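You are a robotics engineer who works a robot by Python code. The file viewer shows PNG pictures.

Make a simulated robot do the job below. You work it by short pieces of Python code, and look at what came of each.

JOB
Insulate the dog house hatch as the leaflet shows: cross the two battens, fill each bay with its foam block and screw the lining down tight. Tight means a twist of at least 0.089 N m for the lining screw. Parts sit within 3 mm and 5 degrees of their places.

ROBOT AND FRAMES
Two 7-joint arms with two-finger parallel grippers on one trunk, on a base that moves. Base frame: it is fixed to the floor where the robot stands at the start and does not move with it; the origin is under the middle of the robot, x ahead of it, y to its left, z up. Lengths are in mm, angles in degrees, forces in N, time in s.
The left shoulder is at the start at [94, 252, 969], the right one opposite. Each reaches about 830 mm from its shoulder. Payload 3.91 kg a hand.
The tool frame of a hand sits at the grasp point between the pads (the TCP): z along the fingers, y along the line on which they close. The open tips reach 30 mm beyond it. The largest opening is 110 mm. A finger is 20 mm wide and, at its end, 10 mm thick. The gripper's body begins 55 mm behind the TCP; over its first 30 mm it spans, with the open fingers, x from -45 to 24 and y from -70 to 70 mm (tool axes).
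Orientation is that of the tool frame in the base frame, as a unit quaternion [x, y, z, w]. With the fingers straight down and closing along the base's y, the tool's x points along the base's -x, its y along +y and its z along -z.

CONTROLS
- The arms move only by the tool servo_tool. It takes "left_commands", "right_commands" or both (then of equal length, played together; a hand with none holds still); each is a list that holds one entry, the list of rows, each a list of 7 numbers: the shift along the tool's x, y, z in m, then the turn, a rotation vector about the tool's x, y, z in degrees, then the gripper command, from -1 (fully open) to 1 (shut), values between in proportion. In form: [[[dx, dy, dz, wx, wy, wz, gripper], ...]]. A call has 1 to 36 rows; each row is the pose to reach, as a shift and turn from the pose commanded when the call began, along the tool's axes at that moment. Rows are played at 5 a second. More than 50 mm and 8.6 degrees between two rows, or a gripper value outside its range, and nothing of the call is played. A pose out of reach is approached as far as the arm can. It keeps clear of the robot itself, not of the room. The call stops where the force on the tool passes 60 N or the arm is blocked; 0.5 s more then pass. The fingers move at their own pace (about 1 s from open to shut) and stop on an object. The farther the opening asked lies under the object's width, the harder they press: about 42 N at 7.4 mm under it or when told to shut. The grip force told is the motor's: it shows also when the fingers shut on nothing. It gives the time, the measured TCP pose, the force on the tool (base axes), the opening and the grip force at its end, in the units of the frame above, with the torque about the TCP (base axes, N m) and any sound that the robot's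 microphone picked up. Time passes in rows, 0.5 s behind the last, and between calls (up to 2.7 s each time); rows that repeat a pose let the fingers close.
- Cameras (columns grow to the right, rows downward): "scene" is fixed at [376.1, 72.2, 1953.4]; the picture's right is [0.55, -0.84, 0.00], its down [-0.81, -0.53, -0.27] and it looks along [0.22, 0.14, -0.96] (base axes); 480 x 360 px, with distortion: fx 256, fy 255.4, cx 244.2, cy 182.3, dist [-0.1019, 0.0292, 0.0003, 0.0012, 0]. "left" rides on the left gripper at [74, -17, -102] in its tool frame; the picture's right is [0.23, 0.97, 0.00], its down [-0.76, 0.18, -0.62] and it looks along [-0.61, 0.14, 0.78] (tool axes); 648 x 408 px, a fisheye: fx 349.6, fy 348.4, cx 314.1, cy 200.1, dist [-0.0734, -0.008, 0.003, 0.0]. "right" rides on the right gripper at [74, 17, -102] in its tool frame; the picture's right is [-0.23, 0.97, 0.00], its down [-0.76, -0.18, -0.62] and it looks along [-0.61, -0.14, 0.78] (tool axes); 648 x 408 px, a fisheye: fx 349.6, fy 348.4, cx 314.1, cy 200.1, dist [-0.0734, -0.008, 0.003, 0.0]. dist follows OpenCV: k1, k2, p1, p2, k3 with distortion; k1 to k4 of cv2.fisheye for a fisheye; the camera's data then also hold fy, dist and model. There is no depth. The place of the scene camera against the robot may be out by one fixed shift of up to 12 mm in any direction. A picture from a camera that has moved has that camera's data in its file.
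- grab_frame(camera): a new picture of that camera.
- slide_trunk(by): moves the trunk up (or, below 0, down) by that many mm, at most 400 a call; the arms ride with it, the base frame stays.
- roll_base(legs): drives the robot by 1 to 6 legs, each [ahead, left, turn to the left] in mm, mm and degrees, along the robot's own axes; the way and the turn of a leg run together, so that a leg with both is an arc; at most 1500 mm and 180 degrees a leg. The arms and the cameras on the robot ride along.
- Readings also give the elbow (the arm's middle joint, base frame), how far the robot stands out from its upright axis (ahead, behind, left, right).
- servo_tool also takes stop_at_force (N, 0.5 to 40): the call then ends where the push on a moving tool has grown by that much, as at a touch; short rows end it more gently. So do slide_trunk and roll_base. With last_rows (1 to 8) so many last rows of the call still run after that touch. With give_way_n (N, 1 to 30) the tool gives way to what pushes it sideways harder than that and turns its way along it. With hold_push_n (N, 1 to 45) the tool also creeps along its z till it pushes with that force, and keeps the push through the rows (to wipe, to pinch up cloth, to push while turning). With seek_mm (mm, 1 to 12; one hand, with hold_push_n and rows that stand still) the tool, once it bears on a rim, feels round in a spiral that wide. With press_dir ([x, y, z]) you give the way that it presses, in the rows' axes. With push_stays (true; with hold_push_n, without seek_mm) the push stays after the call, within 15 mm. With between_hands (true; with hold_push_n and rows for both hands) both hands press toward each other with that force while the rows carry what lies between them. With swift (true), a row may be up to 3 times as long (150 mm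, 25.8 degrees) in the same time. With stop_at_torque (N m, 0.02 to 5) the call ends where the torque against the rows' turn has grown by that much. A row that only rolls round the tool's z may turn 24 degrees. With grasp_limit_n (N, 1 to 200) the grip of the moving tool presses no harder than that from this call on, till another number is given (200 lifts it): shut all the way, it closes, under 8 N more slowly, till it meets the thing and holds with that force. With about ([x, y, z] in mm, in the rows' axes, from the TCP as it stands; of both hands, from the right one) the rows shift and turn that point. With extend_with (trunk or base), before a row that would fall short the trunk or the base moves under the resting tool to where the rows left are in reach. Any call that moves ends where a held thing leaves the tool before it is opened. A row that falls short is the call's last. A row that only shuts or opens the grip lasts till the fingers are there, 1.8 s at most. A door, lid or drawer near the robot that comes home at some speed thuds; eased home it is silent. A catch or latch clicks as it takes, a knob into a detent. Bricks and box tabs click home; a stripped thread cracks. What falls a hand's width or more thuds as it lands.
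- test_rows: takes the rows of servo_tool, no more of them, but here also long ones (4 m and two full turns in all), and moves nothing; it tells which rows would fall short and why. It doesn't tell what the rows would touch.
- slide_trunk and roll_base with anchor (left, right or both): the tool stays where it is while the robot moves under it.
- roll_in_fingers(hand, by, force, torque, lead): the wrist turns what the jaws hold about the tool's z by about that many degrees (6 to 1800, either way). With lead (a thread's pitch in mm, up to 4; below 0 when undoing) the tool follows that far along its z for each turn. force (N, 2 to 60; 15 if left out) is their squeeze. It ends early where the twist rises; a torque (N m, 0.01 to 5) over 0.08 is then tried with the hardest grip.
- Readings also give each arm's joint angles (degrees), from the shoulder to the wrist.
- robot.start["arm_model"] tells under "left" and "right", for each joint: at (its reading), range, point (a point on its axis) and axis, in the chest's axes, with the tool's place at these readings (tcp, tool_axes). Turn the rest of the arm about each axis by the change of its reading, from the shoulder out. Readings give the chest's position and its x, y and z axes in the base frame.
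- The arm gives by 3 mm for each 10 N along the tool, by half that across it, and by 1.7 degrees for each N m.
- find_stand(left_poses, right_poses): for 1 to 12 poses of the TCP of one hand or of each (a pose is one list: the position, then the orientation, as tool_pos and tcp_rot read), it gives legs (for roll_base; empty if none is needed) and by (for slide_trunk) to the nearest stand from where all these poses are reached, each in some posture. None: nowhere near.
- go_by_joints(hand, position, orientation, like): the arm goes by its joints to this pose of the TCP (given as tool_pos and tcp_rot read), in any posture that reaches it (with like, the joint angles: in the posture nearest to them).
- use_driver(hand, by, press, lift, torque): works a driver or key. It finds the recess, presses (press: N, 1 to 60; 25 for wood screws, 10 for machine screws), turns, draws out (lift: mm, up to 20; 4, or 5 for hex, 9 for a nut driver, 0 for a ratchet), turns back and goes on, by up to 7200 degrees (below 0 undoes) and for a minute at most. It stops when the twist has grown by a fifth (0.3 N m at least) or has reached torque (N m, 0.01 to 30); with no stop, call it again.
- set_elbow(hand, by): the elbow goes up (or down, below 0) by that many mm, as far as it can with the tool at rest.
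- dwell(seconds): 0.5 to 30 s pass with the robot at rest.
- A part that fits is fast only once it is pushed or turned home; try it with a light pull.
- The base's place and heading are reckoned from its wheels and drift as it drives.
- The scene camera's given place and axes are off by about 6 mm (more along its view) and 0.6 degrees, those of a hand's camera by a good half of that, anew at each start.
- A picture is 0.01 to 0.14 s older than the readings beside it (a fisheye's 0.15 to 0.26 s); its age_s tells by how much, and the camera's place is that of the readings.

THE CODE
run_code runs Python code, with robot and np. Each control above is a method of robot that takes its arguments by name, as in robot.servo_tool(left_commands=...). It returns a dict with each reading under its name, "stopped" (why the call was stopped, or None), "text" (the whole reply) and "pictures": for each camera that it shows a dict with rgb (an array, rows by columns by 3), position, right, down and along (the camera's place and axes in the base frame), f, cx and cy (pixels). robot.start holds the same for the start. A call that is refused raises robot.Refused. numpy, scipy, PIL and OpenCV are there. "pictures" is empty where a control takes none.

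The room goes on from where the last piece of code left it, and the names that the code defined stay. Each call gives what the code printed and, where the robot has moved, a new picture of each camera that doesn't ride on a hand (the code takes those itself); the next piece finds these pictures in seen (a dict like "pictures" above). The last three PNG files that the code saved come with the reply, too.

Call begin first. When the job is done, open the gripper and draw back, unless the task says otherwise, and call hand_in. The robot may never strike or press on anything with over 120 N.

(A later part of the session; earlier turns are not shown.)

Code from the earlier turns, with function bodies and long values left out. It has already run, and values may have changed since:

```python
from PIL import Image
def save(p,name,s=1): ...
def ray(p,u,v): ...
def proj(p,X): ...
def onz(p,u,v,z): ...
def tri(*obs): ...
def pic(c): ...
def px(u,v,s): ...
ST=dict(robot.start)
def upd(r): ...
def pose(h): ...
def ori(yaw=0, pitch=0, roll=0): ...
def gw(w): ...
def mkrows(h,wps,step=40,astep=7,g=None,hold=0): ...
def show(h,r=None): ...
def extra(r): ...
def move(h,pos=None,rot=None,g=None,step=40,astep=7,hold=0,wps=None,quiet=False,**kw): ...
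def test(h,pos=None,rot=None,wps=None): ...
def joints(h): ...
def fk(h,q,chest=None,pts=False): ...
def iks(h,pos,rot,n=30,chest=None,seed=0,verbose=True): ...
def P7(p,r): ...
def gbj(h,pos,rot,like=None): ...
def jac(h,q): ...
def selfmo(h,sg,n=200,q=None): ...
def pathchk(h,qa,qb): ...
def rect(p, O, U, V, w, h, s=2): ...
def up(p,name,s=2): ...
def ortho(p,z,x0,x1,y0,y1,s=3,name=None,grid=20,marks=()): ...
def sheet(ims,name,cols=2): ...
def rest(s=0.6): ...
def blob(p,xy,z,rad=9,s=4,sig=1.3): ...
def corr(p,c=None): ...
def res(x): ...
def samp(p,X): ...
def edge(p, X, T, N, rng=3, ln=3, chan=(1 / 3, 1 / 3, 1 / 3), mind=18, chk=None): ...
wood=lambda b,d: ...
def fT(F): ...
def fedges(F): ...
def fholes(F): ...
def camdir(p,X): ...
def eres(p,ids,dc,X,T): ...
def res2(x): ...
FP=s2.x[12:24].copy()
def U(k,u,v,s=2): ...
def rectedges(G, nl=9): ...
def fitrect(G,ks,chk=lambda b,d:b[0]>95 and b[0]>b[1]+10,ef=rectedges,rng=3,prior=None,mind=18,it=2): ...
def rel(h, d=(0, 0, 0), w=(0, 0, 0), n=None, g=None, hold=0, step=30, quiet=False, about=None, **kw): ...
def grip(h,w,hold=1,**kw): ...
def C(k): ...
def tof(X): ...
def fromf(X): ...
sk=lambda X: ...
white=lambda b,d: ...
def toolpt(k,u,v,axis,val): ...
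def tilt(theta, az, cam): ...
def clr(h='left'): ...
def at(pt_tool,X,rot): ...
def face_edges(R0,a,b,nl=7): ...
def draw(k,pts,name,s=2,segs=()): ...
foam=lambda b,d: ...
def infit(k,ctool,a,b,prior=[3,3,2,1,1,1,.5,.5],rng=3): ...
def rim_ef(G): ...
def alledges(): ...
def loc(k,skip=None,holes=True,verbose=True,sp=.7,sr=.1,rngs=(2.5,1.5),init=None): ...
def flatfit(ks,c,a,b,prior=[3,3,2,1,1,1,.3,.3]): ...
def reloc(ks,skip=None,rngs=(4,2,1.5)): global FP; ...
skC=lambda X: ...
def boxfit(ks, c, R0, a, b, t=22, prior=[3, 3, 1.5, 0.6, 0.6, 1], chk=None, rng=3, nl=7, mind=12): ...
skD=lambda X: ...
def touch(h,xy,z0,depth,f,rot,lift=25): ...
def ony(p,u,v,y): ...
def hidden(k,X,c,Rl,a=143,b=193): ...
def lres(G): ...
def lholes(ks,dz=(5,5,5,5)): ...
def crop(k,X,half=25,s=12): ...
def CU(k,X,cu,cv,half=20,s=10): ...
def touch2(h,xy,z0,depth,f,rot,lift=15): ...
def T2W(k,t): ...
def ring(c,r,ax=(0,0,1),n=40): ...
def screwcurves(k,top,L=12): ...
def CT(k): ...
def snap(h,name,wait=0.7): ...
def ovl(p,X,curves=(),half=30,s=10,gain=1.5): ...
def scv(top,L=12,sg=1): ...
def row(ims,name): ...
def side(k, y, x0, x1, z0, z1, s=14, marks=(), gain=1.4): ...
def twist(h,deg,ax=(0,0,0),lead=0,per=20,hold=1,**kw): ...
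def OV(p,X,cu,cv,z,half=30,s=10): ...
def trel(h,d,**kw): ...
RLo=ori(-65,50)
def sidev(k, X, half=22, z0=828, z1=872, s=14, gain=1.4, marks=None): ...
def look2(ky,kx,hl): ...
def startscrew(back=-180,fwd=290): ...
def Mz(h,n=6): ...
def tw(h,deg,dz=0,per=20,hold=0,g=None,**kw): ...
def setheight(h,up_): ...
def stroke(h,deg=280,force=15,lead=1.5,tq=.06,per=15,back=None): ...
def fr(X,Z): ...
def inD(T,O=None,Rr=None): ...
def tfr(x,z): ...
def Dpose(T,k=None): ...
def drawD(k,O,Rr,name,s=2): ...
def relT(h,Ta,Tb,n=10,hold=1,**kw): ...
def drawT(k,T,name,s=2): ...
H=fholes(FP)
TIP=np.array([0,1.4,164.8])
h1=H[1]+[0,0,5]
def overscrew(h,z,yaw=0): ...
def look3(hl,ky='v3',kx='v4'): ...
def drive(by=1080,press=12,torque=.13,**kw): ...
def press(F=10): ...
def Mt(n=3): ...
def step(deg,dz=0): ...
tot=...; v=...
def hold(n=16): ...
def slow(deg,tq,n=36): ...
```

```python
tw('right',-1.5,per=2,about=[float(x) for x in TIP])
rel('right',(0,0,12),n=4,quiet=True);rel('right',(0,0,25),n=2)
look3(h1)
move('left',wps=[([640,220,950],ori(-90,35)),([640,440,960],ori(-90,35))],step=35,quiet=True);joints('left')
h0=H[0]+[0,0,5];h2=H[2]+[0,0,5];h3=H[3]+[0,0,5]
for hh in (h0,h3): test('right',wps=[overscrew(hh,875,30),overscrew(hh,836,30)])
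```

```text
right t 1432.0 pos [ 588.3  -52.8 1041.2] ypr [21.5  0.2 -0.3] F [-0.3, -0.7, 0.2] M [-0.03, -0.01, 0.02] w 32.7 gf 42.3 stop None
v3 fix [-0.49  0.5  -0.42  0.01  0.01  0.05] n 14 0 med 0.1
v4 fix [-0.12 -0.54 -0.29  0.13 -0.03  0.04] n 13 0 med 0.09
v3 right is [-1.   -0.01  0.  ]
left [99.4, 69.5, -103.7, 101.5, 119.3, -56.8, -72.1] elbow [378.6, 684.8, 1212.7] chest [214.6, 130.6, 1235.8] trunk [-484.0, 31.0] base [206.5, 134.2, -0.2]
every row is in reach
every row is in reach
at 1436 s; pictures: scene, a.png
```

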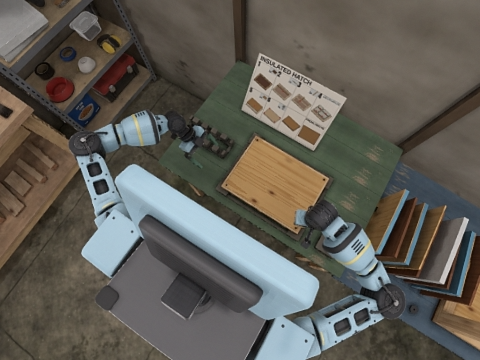

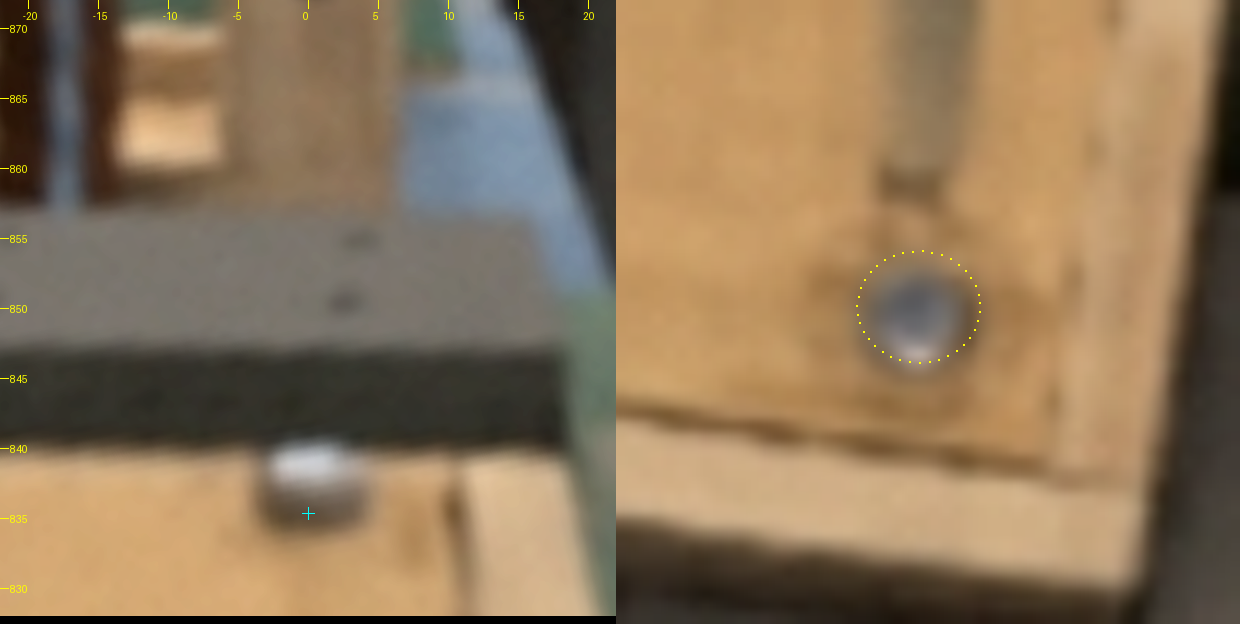

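```python
move('left',[607,430,892],ori(-90,50),step=25,quiet=True)
move('right',*overscrew(h0,875,0),quiet=True)
move('right',*overscrew(h0,847,0),step=10,hold=1);joints('right')
look3(h0)
```

```text
right t 1440.5 pos [ 594.2  305.5 1014.1] ypr [0.3 0.  0.3] F [-0.1, -0.4, -0.7] M [0.04, 0.0, 0.0] w 32.7 gf 41.7 stop None
   > right joints allow a turn about the tool's z of: [80.0, -250.0]
right [96.2, -16.6, -85.7, 69.9, 80.6, -93.2, 85.4] elbow [542.5, 0.5, 1191.7] chest [215.4, 131.1, 1235.9] trunk [-484.0, 31.0] base [206.5, 134.2, -0.2]
v3 fix [-1.68 -0.09 -0.13 -0.    0.04  0.17] n 20 0 med 0.1
v4 fix [ 0.2  -1.01 -0.49  0.18 -0.01  0.05] n 21 0 med 0.03
v3 right is [-1.   -0.02  0.  ]
at 1441 s; pictures: scene, a.png
```

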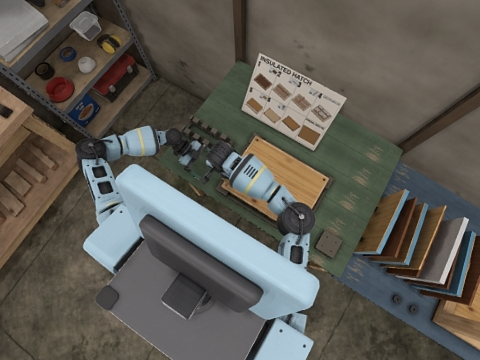

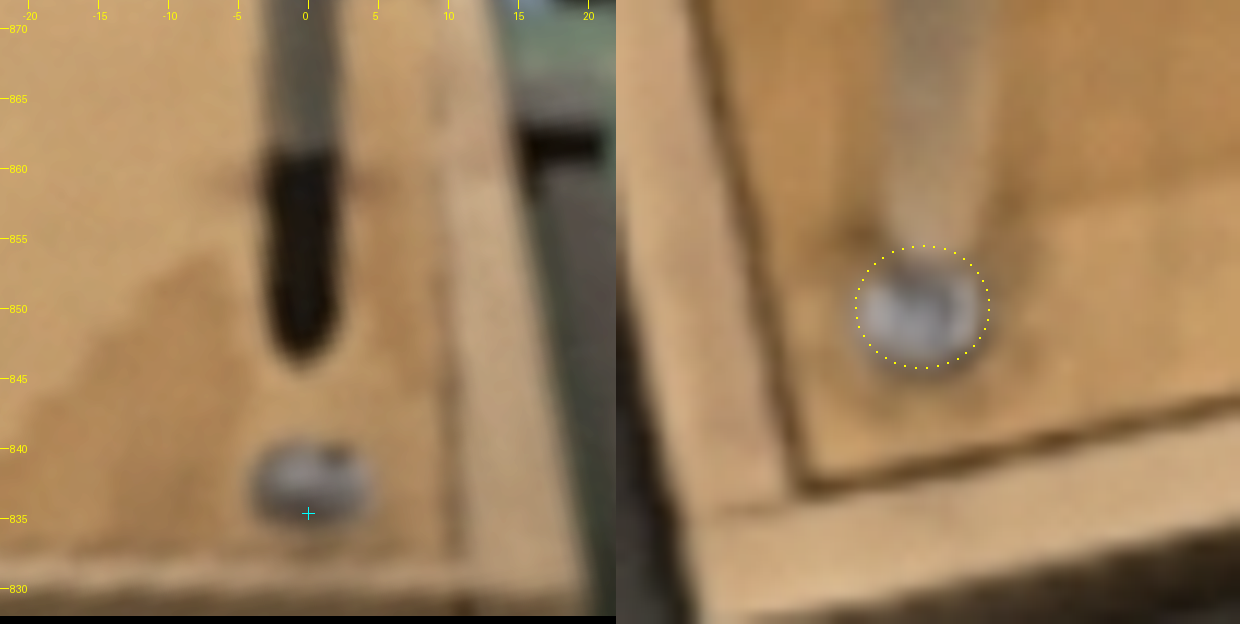

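```python
rel('right',(-.6,.8,0),n=1,hold=1,quiet=True)
drive(by=540,torque=.16,lift=4)
look3(h0)
```

```text
right t 1465.7 pos [ 592.   309.3 1004.5] ypr [126.   -0.2  -0.1] F [-0.1, 0.3, -0.5] M [0.01, 0.05, -0.02] w 32.7 gf 42.0 stop the twist has grown
took 24.1
   > turned: 4.0
v3 fix [-1.48  0.03 -0.09 -0.01  0.04  0.15] n 20 0 med 0.09
v4 fix [-0.41 -0.27 -0.08  0.02 -0.05  0.02] n 11 0 med 0.05
v3 right is [-1.   -0.02  0.  ]
at 1466 s; pictures: scene, a.png
```

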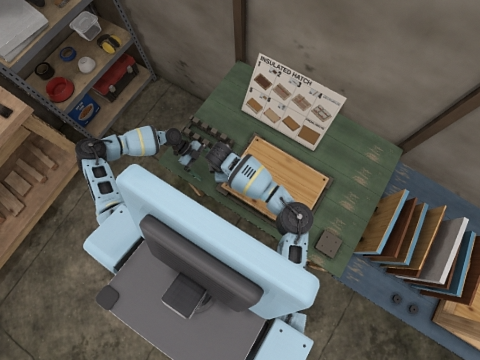

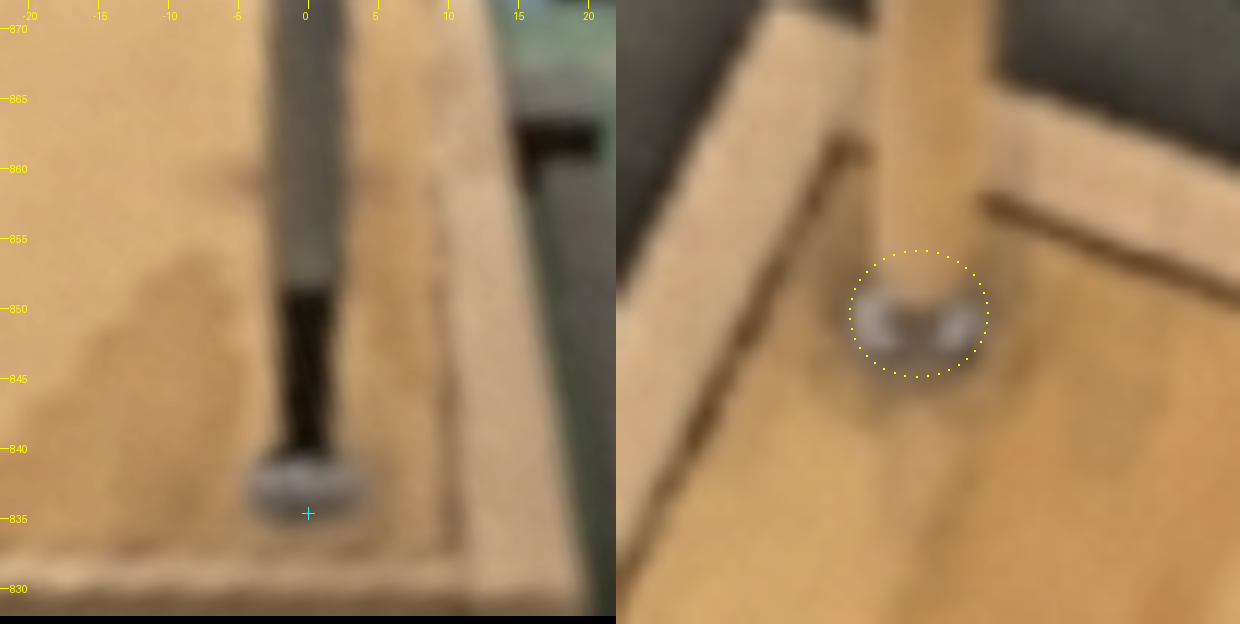

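```python
def repress():
    F=ST['right_wrist_force'][2];rel('right',(0,0,-max(0,(7.5-F))*.36),n=2,hold=2,quiet=True);print('press',ST['right_mean force'],pose('right')[0],ST['right_moment'])
def back(d=1.5): tw('right',-d,per=2,hold=1,about=[float(x) for x in TIP])
def finish(tq=.19):
    repress()
    for i in range(3):
        if slow(14.4,tq): break
        back()
    back();repress();return slow(3.6,.14)
finish()
```

```text
press [-0.18, -0.25, 6.62] [ 590.9  308.9 1004.7] [-0.1, -0.01, 0.0]
slow 7.2 [-0.06, 0.14, 0.04] [-1.0, -1.1, -0.8] ['stopped in row 19 (right hand): the torque grew by the amount asked; the commanded pose is now the measured one']
press [-0.58, -0.73, 6.51] [ 592.2  308.  1005.1] [-0.12, 0.07, -0.04]
slow 2.9 [-0.05, 0.12, 0.07] [-0.3, -0.1, -0.7] ['stopped in row 34 (right hand): the torque grew by the amount asked; the commanded pose is now the measured one']
at 1485 s; pictures: scene
```

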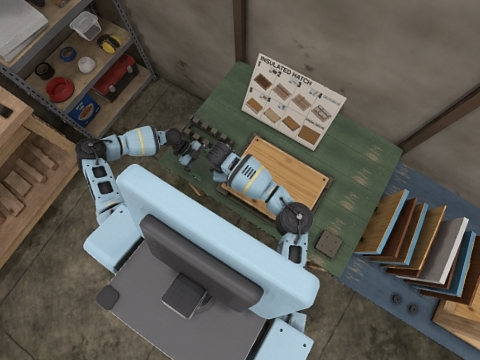

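```python
def series(nmax=4,deg=4,goal=.098):
    for i in range(nmax):
        upd(robot.servo_tool(right_commands=[[[0,0,0,0,0,deg*k/8,1] for k in range(1,9)]],about=[float(x) for x in TIP],stop_at_torque=.26 if i==0 else .2))
        odd=[l for l in ST['text'].split('\n') if not any(l.startswith(k+':') for k in robot.start.keys()) and 'mean force' not in l and 'joints allow' not in l]
        v=[ST['right_moment'][2]];s=ST['stopped']
        for j in range(8): rest(.5);v.append(ST['right_moment'][2])
        print(i,v,'settled',round(np.mean(v[1:]),3),ST['right_mean force'],odd)
        if s or np.mean(v[1:])>goal: break
repress();series()
```

```text
press [-1.17, -0.9, 6.94] [ 592.9  309.  1004.8] [-0.13, 0.15, 0.08]
0 [0.25, 0.13, 0.08, 0.06, 0.11, 0.07, 0.09, 0.07, 0.04] settled 0.081 [-0.66, -0.65, 6.82] []
1 [0.04, 0.07, 0.13, 0.08, 0.13, 0.03, 0.03, 0.07, 0.01] settled 0.069 [-0.82, -0.5, -0.56] ['stopped in row 6 (right hand): the torque grew by the amount asked; the commanded pose is now the measured one']
at 1498 s; pictures: scene
```

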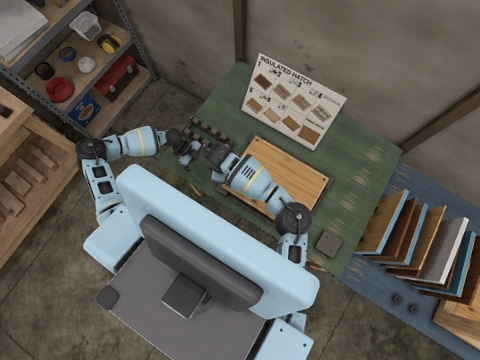

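```python
back()
rel('right',(0,0,12),n=4,quiet=True);rel('right',(0,0,28),n=2,quiet=True)
look3(h0);Image.open('a.png').save('b.png')
p,r=overscrew(h0,878,0);move('right',p+[30,-80,0],r,quiet=True)
move('right',*overscrew(h3,878,0),quiet=True)
move('right',*overscrew(h3,848.5,0),step=10,hold=1);joints('right')
test('left',wps=[([630,420,960],ori(-90,35)),([760,200,950],ori(-65,35)),([808,60,885],RLo)])
move('left',wps=[([630,420,960],ori(-90,35)),([760,200,950],ori(-65,35)),([808,60,885],RLo)],step=30,quiet=True);joints('left')
look3(h3)
```

```text
v3 fix [-1.57 -0.21 -0.16  0.01  0.04  0.13] n 20 0 med 0.08
v4 fix [-0.47 -0.35 -0.12  0.05 -0.05  0.  ] n 13 0 med 0.05
v3 right is [-1.   -0.02  0.  ]
right t 1509.0 pos [ 850.8  -56.7 1014.7] ypr [ 0.1 -0.1  0. ] F [0.4, 0.0, -0.6] M [0.01, -0.01, 0.0] w 32.7 gf 42.1 stop None
   > right joints allow a turn about the tool's z of: [140.0, -200.0]
right [97.7, 12.8, -76.5, 40.6, 76.6, -92.7, 26.4] elbow [560.6, -165.5, 1199.1] chest [215.3, 131.7, 1234.9] trunk [-484.0, 31.0] base [206.6, 134.2, -0.2]
every row is in reach
left [85.5, 8.8, -99.7, 58.1, 105.1, -22.6, -31.3] elbow [548.6, 401.7, 1117.9] chest [214.9, 131.6, 1235.4] trunk [-484.0, 31.0] base [206.6, 134.1, -0.2]
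v3 fix [ 0.09  0.34  0.06  0.02 -0.    0.03] n 13 0 med 0.04
v4 fix [-0.06 -0.4  -0.58  0.08  0.03  0.01] n 9 0 med 0.07
v3 right is [-0.89 -0.45  0.  ]
at 1514 s; pictures: scene, b.png, a.png
```

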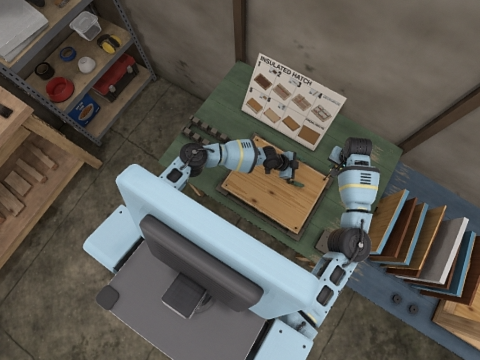

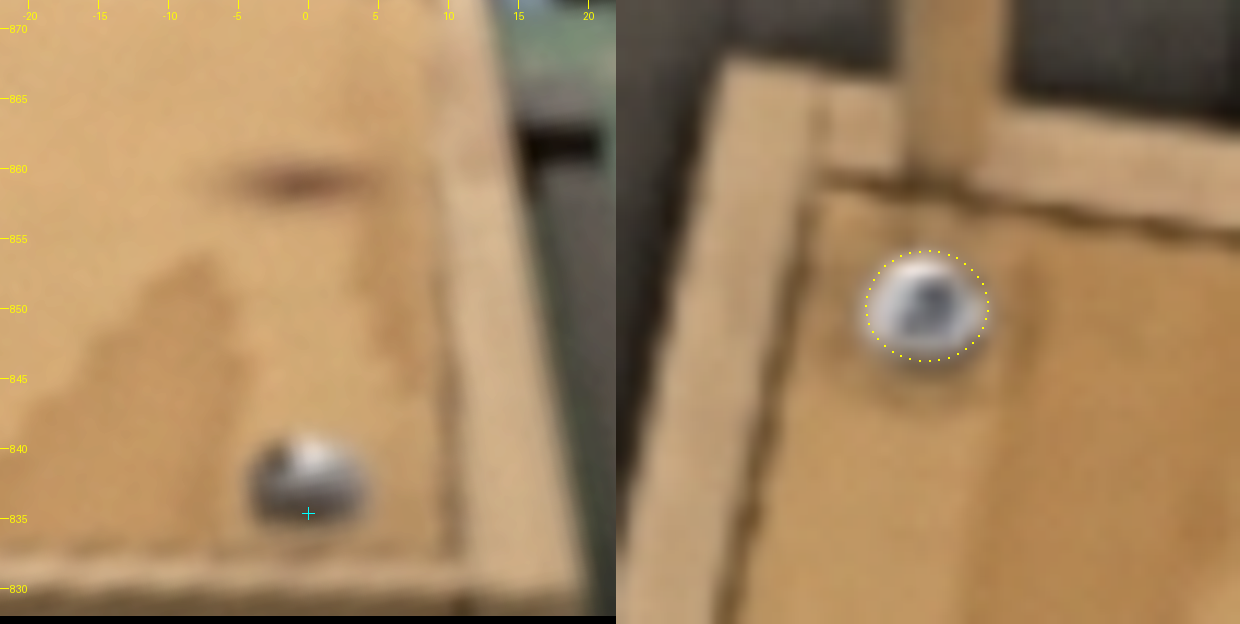

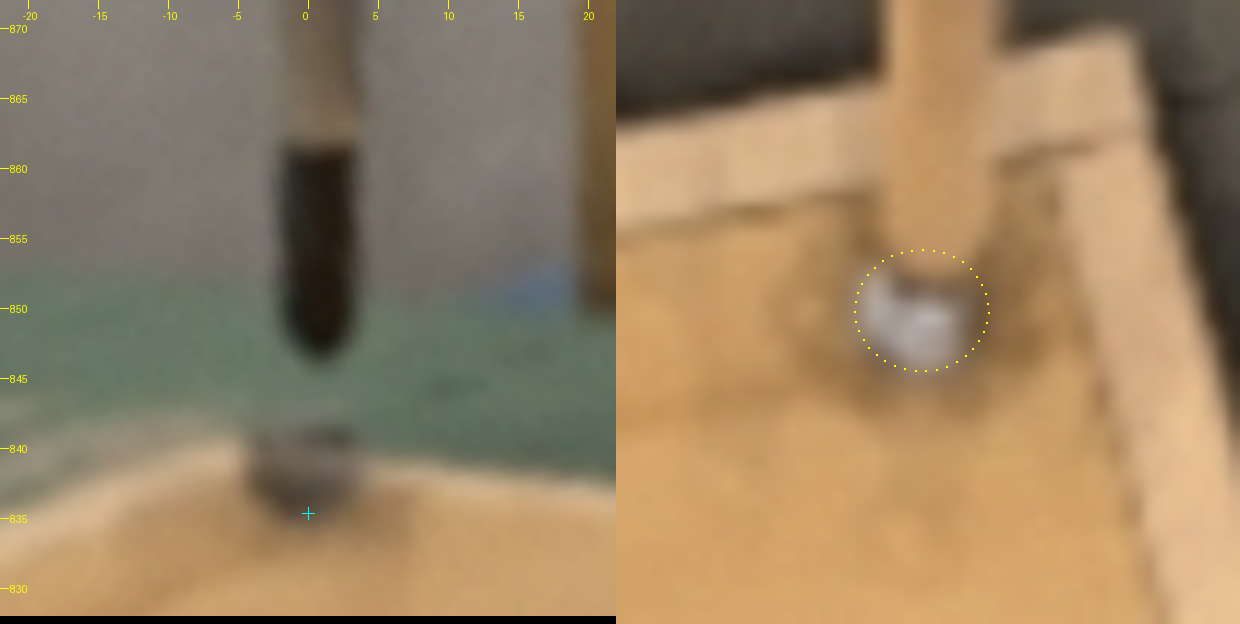

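```python
rel('right',(.8,.8,1),n=1,hold=1,quiet=True)
drive(by=900,torque=.16,lift=4)
look3(h3)
```

```text
right t 1556.3 pos [ 849.6  -56.5 1005.3] ypr [126.9   0.3  -0.3] F [-0.9, 0.3, -1.5] M [0.06, 0.11, -0.08] w 32.8 gf 42.1 stop the twist has grown
took 42.1
   > turned: 350.0
v3 fix [ 0.19 -0.23 -0.03  0.01  0.01  0.04] n 14 0 med 0.06
v4 fix [-0.28 -0.41  0.28  0.04 -0.12  0.02] n 14 0 med 0.1
v3 right is [-0.89 -0.45  0.  ]
at 1557 s; pictures: scene, a.png
```

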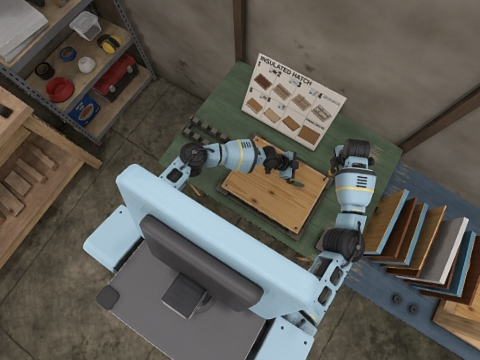

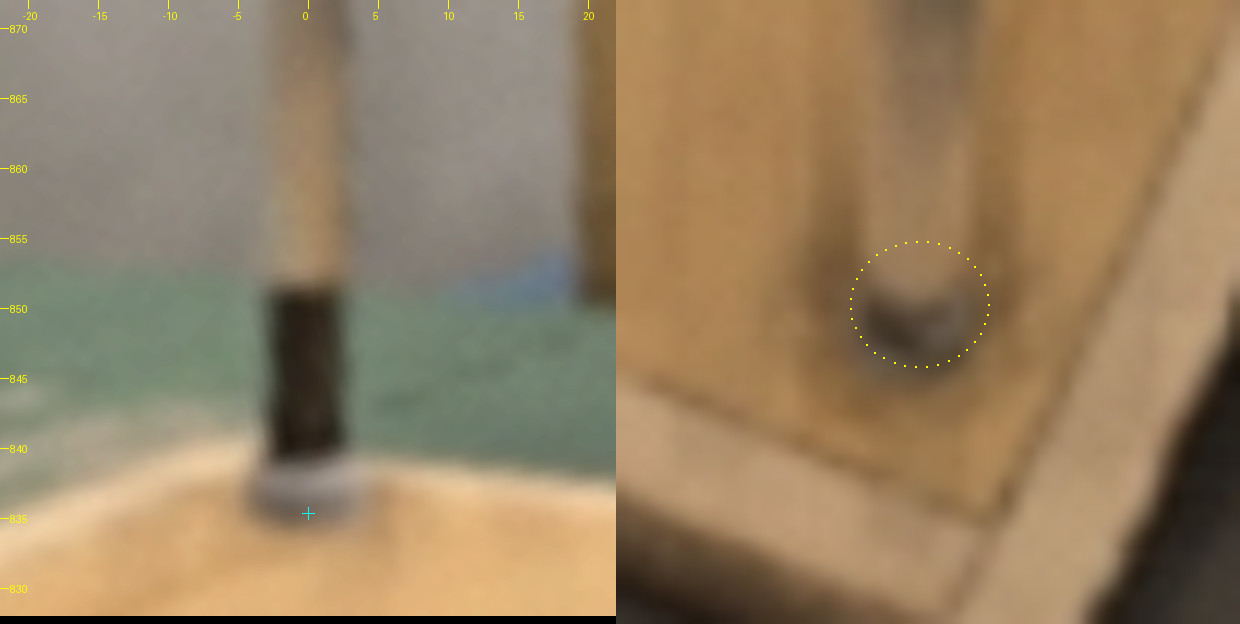

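```python
repress()
s=slow(14.4,.2)
back();repress()
series(nmax=2,goal=.08)
```

```text
press [-1.06, 0.09, 7.06] [ 850.1  -56.3 1005.2] [0.0, 0.19, 0.01]
slow 10.0 [0.07, 0.07, 0.06] [-0.7, 0.6, -1.2] ['stopped in row 29 (right hand): the torque grew by the amount asked; the commanded pose is now the measured one']
press [-0.54, -0.07, 5.51] [ 848.6  -56.1 1004.7] [0.02, 0.07, -0.01]
0 [0.26, 0.17, 0.12, 0.09, 0.06, 0.1, 0.06, 0.07, 0.04] settled 0.089 [-1.14, 0.39, 4.72] []
at 1571 s; pictures: scene
```

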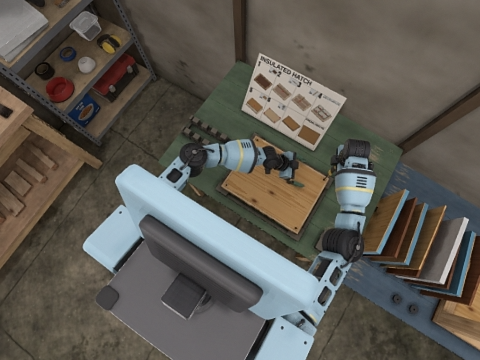

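```python
back()
rel('right',(0,0,12),n=4,quiet=True);rel('right',(0,0,40),n=2,quiet=True)
look3(h3);Image.open('a.png').save('b.png')
move('left',wps=[([760,200,970],ori(-65,30)),([660,330,990],ori(-50,10))],step=35,quiet=True)
move('right',[700,-80,1070],ori(0,0),quiet=True)
r=upd(robot.roll_base(legs=[[0,220,0],[60,0,0]]));print(r['stopped'],ST['robot x, y, heading']);show('left');show('right')
move('left',[790,400,960],ori(-60,10),quiet=True);snap('left','w0');snap('right','w1',0)
move('left',[640,380,960],ori(-70,0),quiet=True);snap('left','w2')
move('left',[750,500,960],ori(-65,30),quiet=True)
reloc(['w0','w1','w2'],rngs=(6,3,2,1.5));H=fholes(FP);print(H)
h2=H[2]+[0,0,5]
test('right',wps=[overscrew(h2,878,25),overscrew(h2,836,25)])
```

```text
v3 fix [ 0.23 -0.2  -0.02  0.03  0.02  0.02] n 14 0 med 0.06
v4 fix [-0.45 -0.11 -0.2   0.01 -0.04 -0.  ] n 17 0 med 0.05
v3 right is [-0.89 -0.45  0.  ]
None [268.1, 352.0, -0.4]
left t 1584.5 pos [718.4 550.  989.7] ypr [-50.   10.1  -0.1] F [-0.4, -0.1, -0.8] M [0.0, -0.02, 0.02] w 109.8 gf 0.0 stop None
right t 1584.5 pos [ 760.4  140.4 1070.9] ypr [ 0.  -0.1  0. ] F [-0.2, 0.0, -0.4] M [0.0, -0.03, 0.01] w 32.8 gf 41.7 stop None
frame [722.09 125.76 829.93  -0.67] shift [ 0.77 -0.93 -0.42 -0.13] n [27, 18, 8] med 0.06
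[[ 0.05  0.26 -0.02  0.    0.07  0.07]
 [-0.18  0.11 -0.37  0.04 -0.02 -0.01]
 [ 0.12 -0.22 -0.02  0.03  0.02 -0.02]]
[[593.29 308.17 829.93]
 [589.09 -53.59 829.93]
 [855.08 305.12 829.93]
 [850.88 -56.64 829.93]]
every row is in reach
at 1591 s; pictures: scene, a.png, b.png
```

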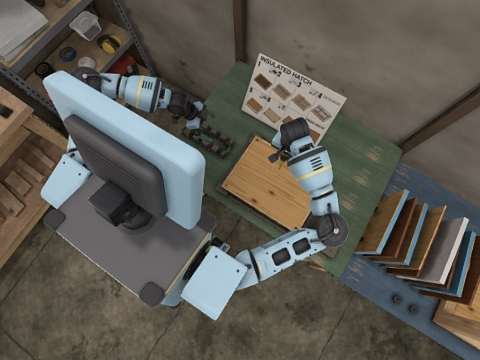

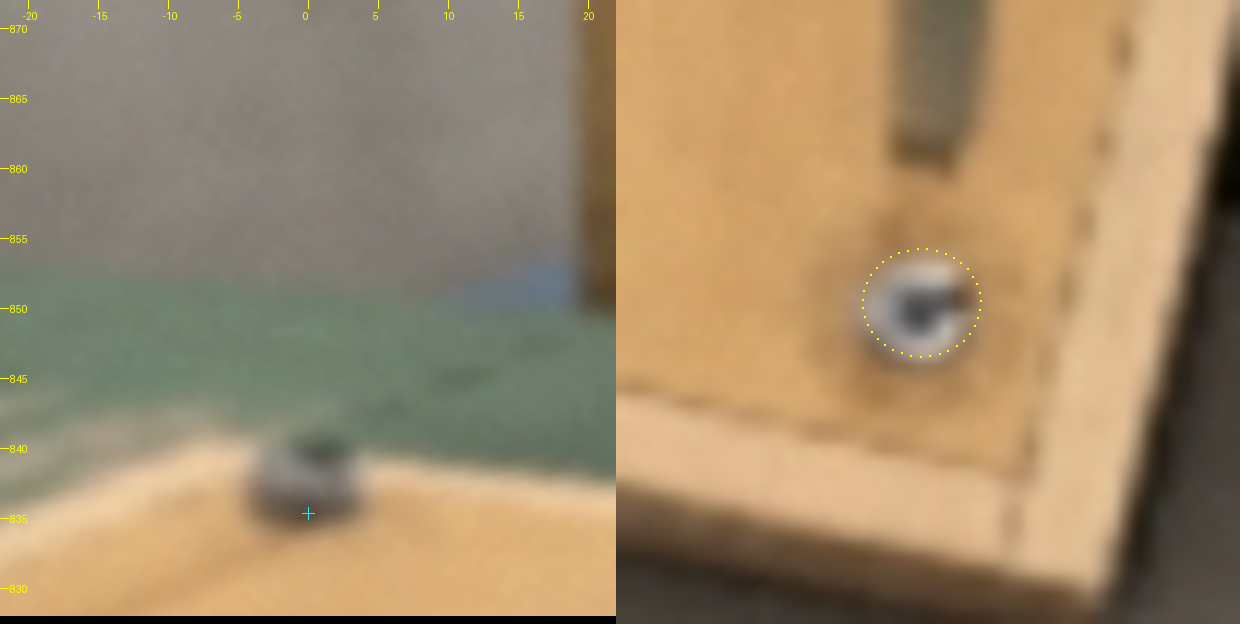

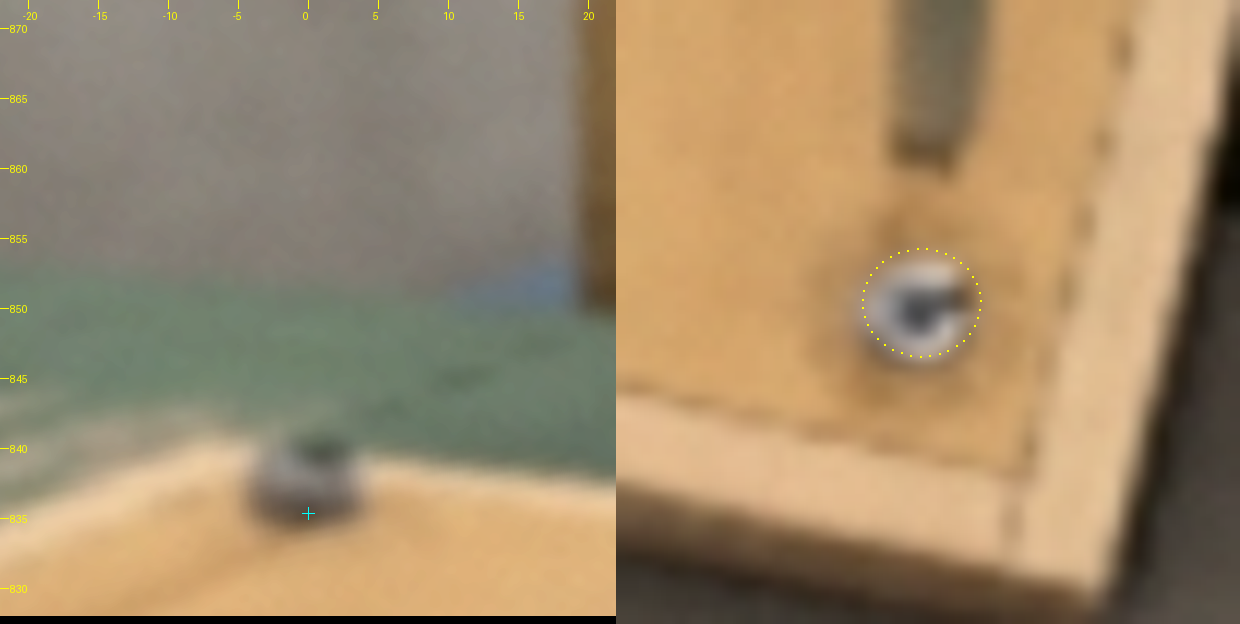

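```python
move('right',*overscrew(h2,878,25),quiet=True)
move('right',*overscrew(h2,849,25),step=10,hold=1);joints('right')
move('left',[810,425,898],RLo,step=25,quiet=True)
look3(h2)
```

```text
right t 1594.2 pos [ 854.7  300.4 1017.7] ypr [25.   0.2 -0.2] F [-0.2, -0.4, -1.5] M [0.01, -0.02, 0.02] w 32.8 gf 42.2 stop None
   > right joints allow a turn about the tool's z of: [150.0, -190.0]
right [96.3, 5.3, -78.3, 54.2, 77.0, -94.1, 22.3] elbow [622.4, 95.2, 1193.1] chest [273.3, 350.5, 1236.5] trunk [-484.0, 30.0] base [268.3, 352.0, -0.4]
v3 fix [-0.37 -0.27  0.16 -0.05 -0.01  0.1 ] n 24 0 med 0.06
v4 fix [-0.32 -0.76  0.23  0.03 -0.    0.06] n 14 0 med 0.03
v3 right is [-0.89 -0.45  0.  ]
at 1596 s; pictures: scene, a.png
```

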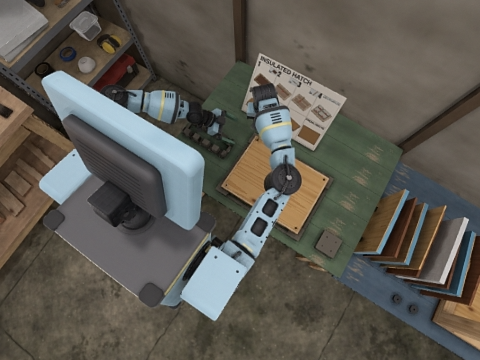

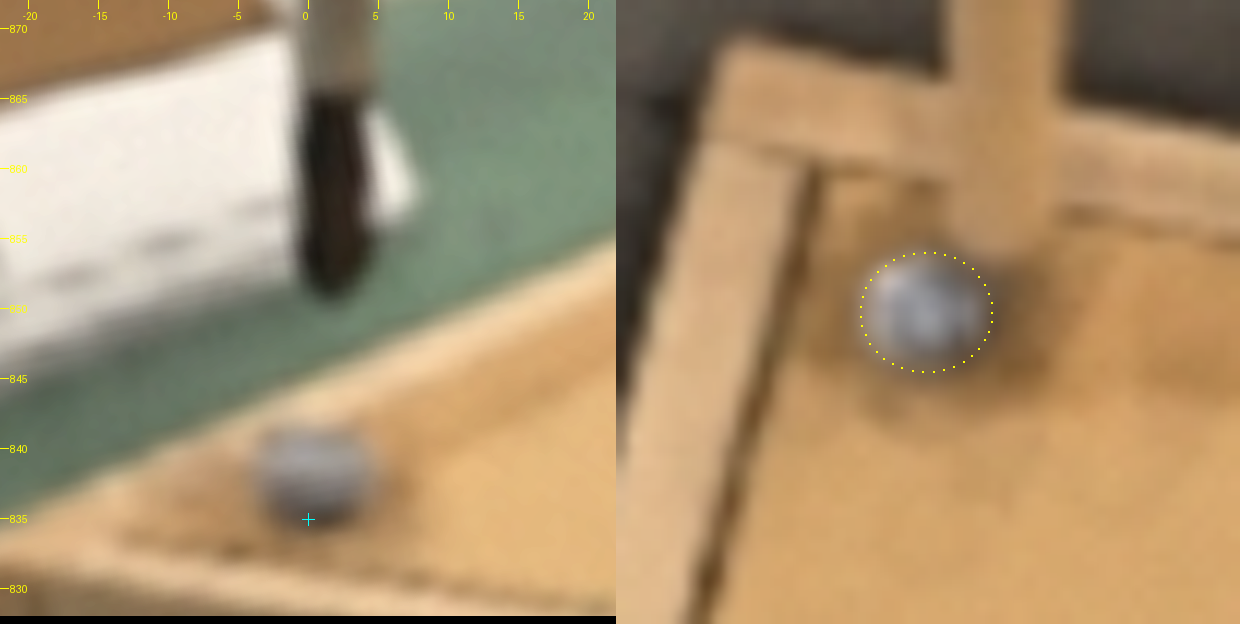

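```python
trel('right',(-1.3,4.3,2),n=2,hold=1,quiet=True)
look3(h2)
```

```text
v3 fix [-0.23 -0.17  0.11 -0.02 -0.01  0.1 ] n 24 0 med 0.08
v4 fix [-0.63  0.09  0.05 -0.01 -0.06  0.  ] n 13 0 med 0.03
v3 right is [-0.89 -0.45  0.  ]
at 1598 s; pictures: scene, a.png
```

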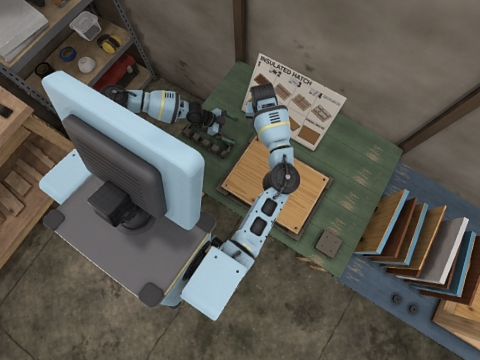

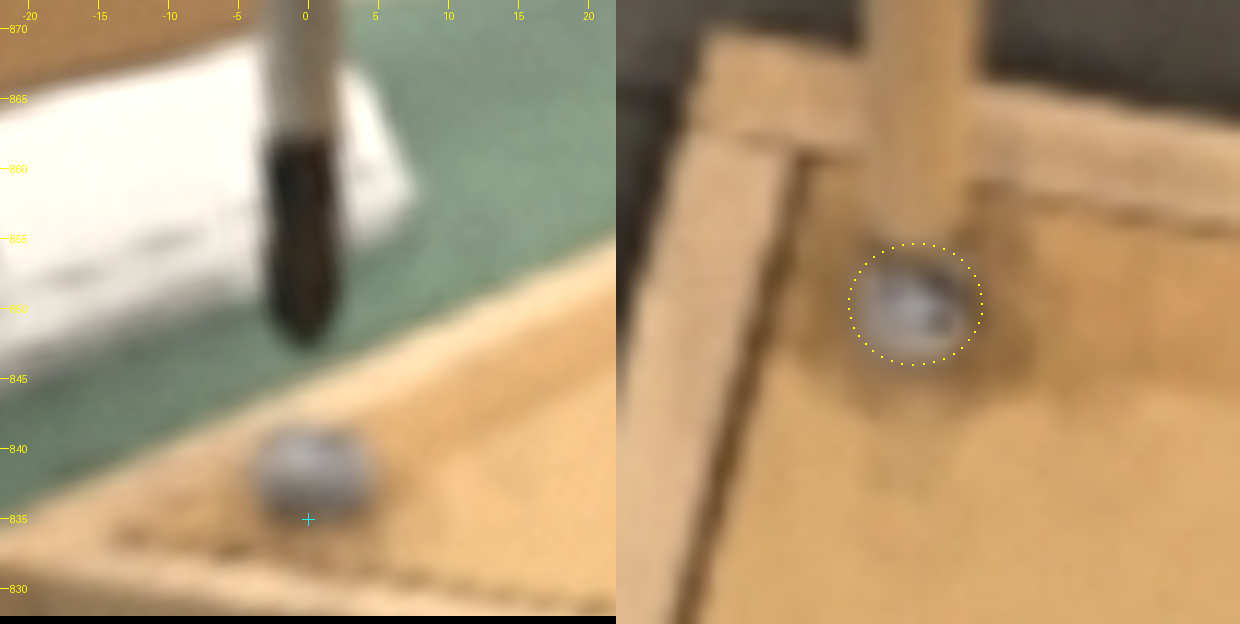

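```python
trel('right',(.6,0,0),n=1,hold=1,quiet=True)
drive(by=900,torque=.16,lift=4)
look3(h2)
```

```text
right t 1637.2 pos [ 853.7  304.8 1005. ] ypr [150.7   0.   -0.1] F [-0.4, 1.6, -0.1] M [-0.03, 0.04, 0.0] w 32.8 gf 41.6 stop the twist has grown
took 39.1
   > turned: 391.0
v3 fix [ 0.28 -0.12 -0.29 -0.04 -0.02  0.11] n 23 0 med 0.06
v4 fix [-1.1  -1.27 -1.09  0.06 -0.06  0.01] n 14 0 med 0.05
v3 right is [-0.89 -0.45  0.  ]
at 1638 s; pictures: scene, a.png
```

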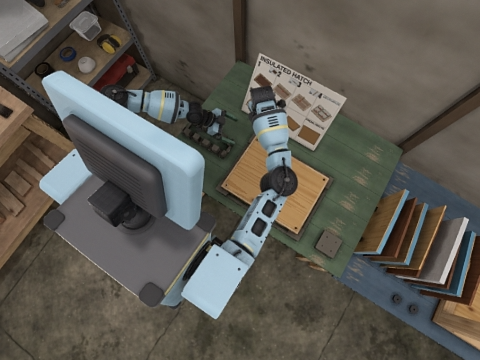

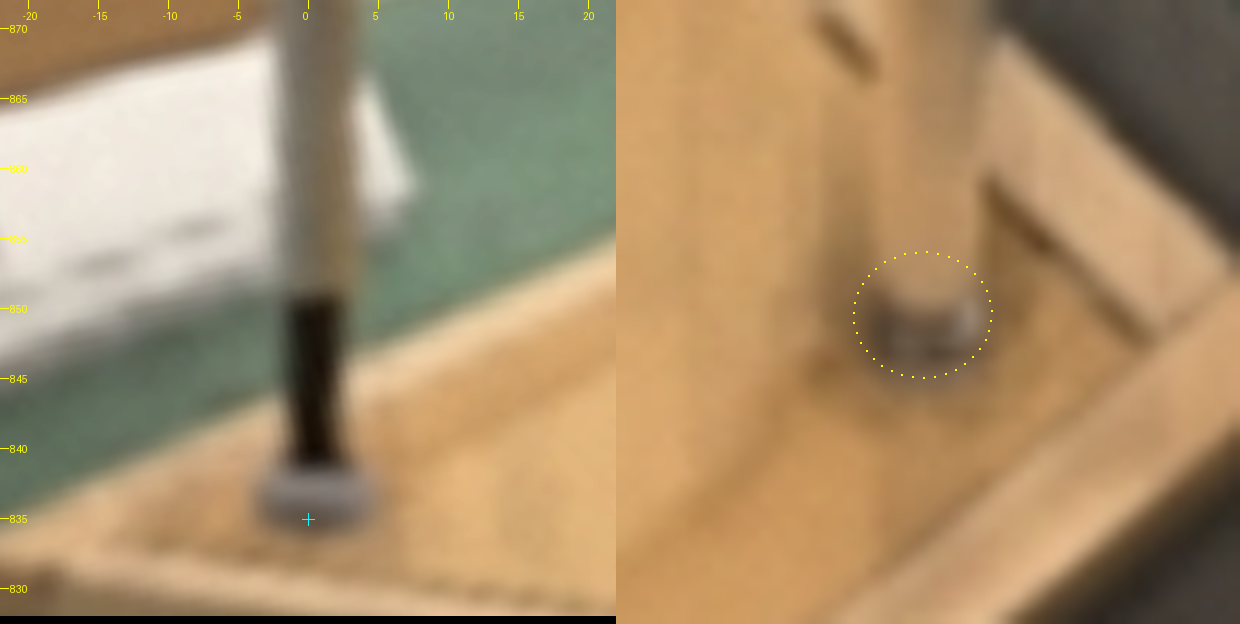

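```python
repress()
s=slow(14.4,.2)
back();repress()
series(nmax=2,goal=.075)
```

```text
press [-0.36, -0.02, 5.86] [ 853.3  305.1 1005. ] [-0.09, 0.04, 0.02]
slow 9.7 [-0.02, -0.01, 0.1] [-0.9, 0.5, -0.4] ['stopped in row 28 (right hand): the torque grew by the amount asked; the commanded pose is now the measured one']
press [-0.19, -0.35, 5.42] [ 852.4  305.  1005. ] [-0.06, 0.03, -0.02]
0 [0.19, 0.06, 0.11, 0.02, 0.04, 0.02, 0.0, 0.08, 0.08] settled 0.051 [-0.2, -0.73, 5.77] []
1 [0.13, 0.09, 0.1, 0.11, 0.06, 0.06, 0.06, 0.09, 0.12] settled 0.086 [-0.16, -0.28, 5.58] []
at 1661 s; pictures: scene
```

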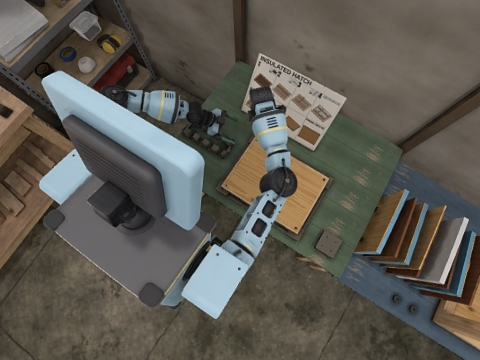

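```python
series(nmax=1,deg=3)
back(1.2);repress();print(hold(6))
slow(3.6,.16)
```

```text
0 [0.24, 0.1, 0.05, 0.04, 0.07, 0.05, 0.08, 0.05, 0.06] settled 0.062 [-0.51, -0.07, 5.35] []
press [-0.52, 0.16, 5.4] [ 852.6  305.6 1004.7] [-0.01, 0.06, 0.01]
(-0.001, 0.011, array([-0.5, -0.2,  5.2]))
slow 0.9 [-0.04, -0.01, 0.07] [0.5, 0.0, -1.3] ['stopped in row 14 (right hand): the torque grew by the amount asked; the commanded pose is now the measured one']
at 1675 s; pictures: scene
```

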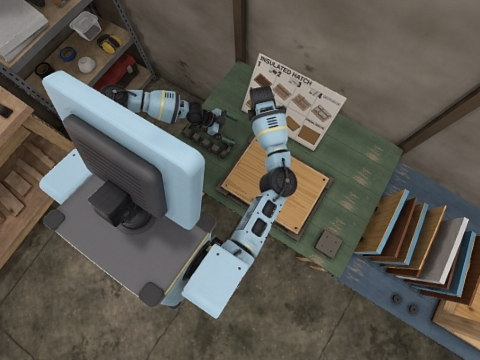

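```python
back()
rel('right',(0,0,12),n=4,quiet=True);rel('right',(0,0,45),n=2,quiet=True)
look3(h2);Image.open('a.png').save('b.png')
move('left',[720,540,990],ori(-65,25),quiet=True)
move('right',[730,160,1075],ori(0,0),quiet=True)
r=upd(robot.roll_base(legs=[[-60,0,0],[0,-220,0]]));print(r['stopped'],ST['robot x, y, heading']);show('left');show('right')
move('left',[640,340,980],ori(-60,20),quiet=True);snap('right','f0');snap('left','f1',0)
move('left',[780,280,960],ori(-30,0),quiet=True);snap('left','f2')
reloc(['f0','f1','f2'],rngs=(6,3,2,1.5));H=fholes(FP);h1=H[1]+[0,0,5]
move('right',*overscrew(h1,880),quiet=True)
move('right',*overscrew(h1,847),step=10,hold=1)
move('left',wps=[([640,200,950],ori(-90,35)),([606,50,885],ori(-90,50))],step=30,quiet=True)
look3(h1)
```

```text
v3 fix [ 0.04  0.12 -0.03  0.06 -0.03  0.05] n 23 0 med 0.08
v4 fix [-0.24 -0.79 -0.43  0.05 -0.03 -0.01] n 19 0 med 0.05
v3 right is [-0.89 -0.45  0.  ]
None [206.3, 131.1, -0.7]
left t 1686.6 pos [660.8 315.5 991.4] ypr [-65.2  24.9  -0.1] F [-0.2, 0.0, -0.9] M [0.03, -0.01, 0.01] w 109.8 gf 0.0 stop None
right t 1686.6 pos [ 668.7  -64.6 1074.2] ypr [ 0.1  0.2 -0. ] F [-0.3, -0.9, -0.8] M [0.0, -0.01, 0.02] w 32.4 gf 41.8 stop None
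frame [722.   124.47 830.16  -0.86] shift [-0.09 -1.29  0.24 -0.19] n [18, 28, 15] med 0.07
[[-0.25 -0.04 -0.11  0.03 -0.01  0.02]
 [ 0.21 -0.42  0.44  0.05  0.06  0.09]
 [ 0.16  0.03 -0.19  0.01  0.   -0.05]]
right t 1693.6 pos [ 588.7  -56.7 1014.2] ypr [ 0.  -0.   0.3] F [0.2, -0.2, -0.7] M [-0.02, -0.01, -0.01] w 32.4 gf 42.0 stop None
   > right joints allow a turn about the tool's z of: [100.0, -240.0]
v3 fix [-0.37 -0.37  0.08  0.02  0.03 -0.01] n 13 0 med 0.06
v4 fix [-0.13 -0.79 -0.2   0.03 -0.02  0.01] n 16 0 med 0.04
v3 right is [-1.   -0.01  0.  ]
at 1698 s; pictures: scene, b.png, a.png
```

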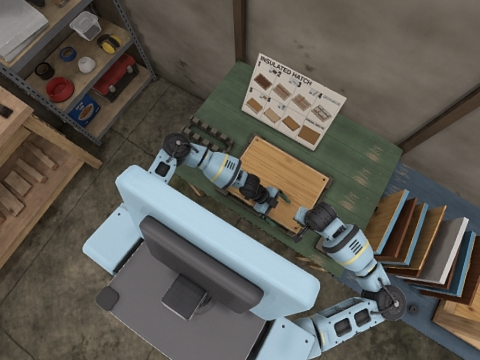

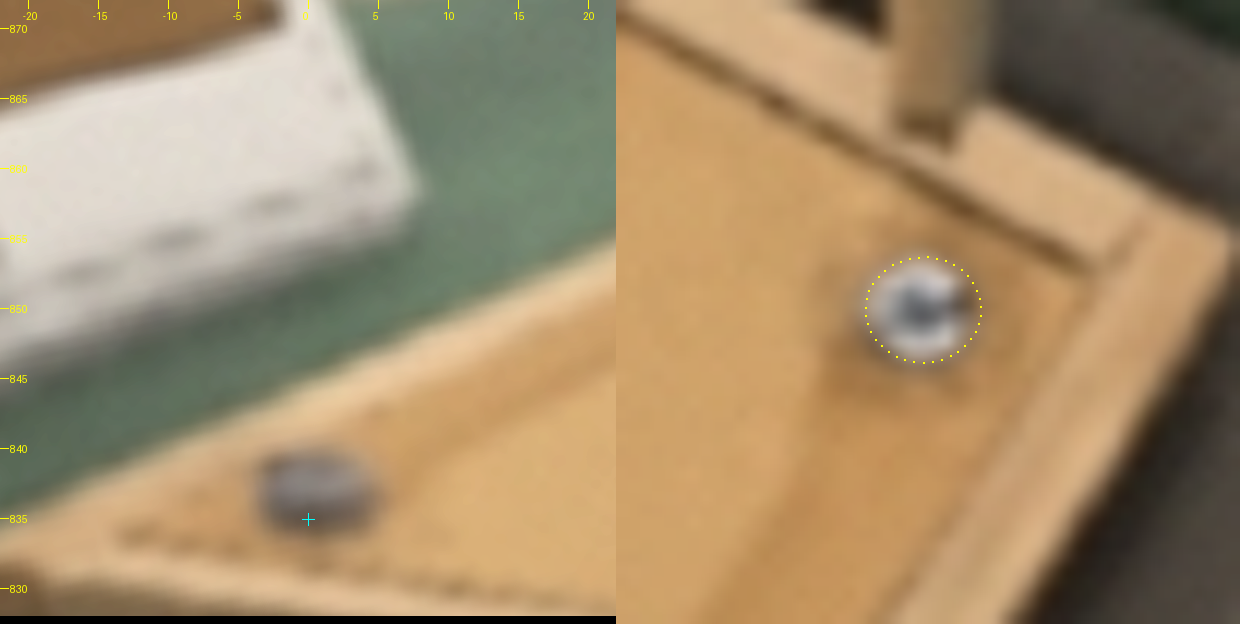

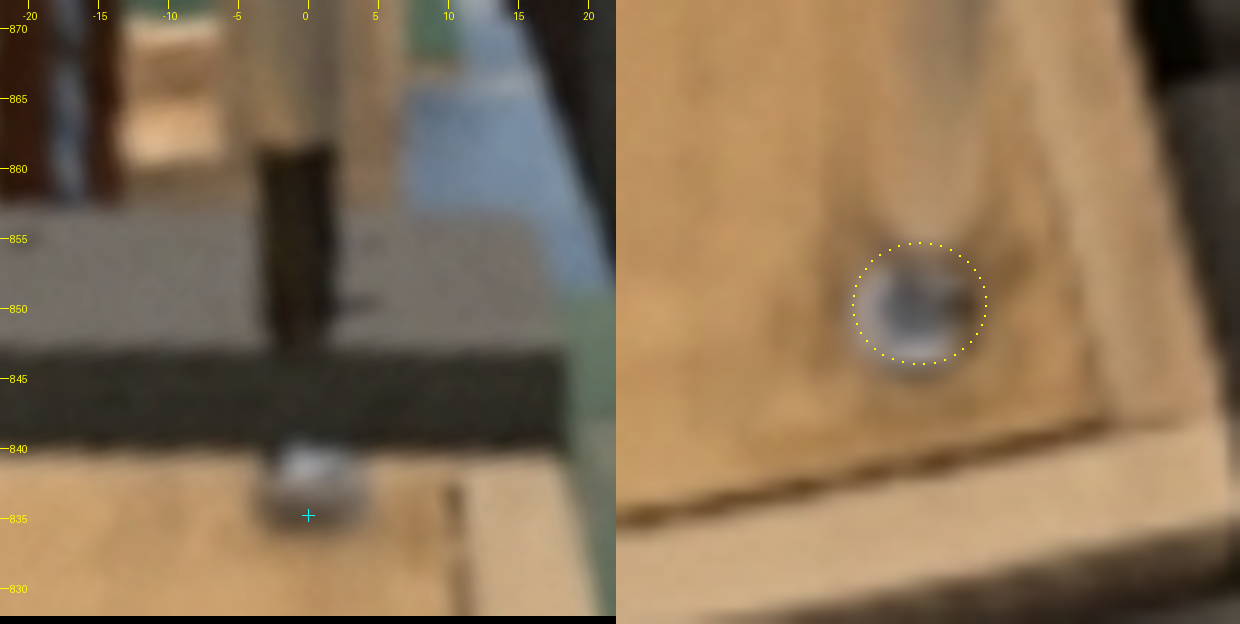

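```python
rel('right',(-1.0,.5,0),n=1,quiet=True)
tw('right',-22.3,per=6,hold=1,about=[float(x) for x in TIP])
rel('right',(0,0,-12),n=20,stop_at_force=4)
repress();print(hold(4))
for i in range(2):
    if slow(3.6,.15): break
show('right')
```

```text
right t 1704.3 pos [ 590.5  -54.3 1005.8] ypr [22.  -0.3  0.2] F [-0.2, -0.5, -0.2] M [-0.02, 0.07, 0.02] w 32.4 gf 42.1 stop stopped in row 20 (right hand): the force on the tool changed by as much as was asked; the commanded pose now lies on the row's line, as far along as the tool got
   > stopped in row 20 (right hand): the force on the tool changed by as much as was asked; the commanded pose now lies on the row's line, as far along as the tool got
press [-0.84, -0.5, 4.58] [ 590.5  -55.3 1003.1] [-0.06, 0.2, 0.02]
(0.05, 0.005, array([-0.9, -0.1,  4.7]))
slow 3.1 [-0.05, 0.04, 0.05] [-0.3, -0.2, 4.7] []
slow 3.8 [-0.05, 0.05, 0.19] [0.1, -0.7, 3.5] []
right t 1728.4 pos [ 589.2  -55.7 1005.5] ypr [15.1 -0.1  0.1] F [0.1, -0.7, 3.5] M [-0.05, 0.05, 0.19] w 32.4 gf 41.9 stop None
at 1728 s; pictures: scene
```

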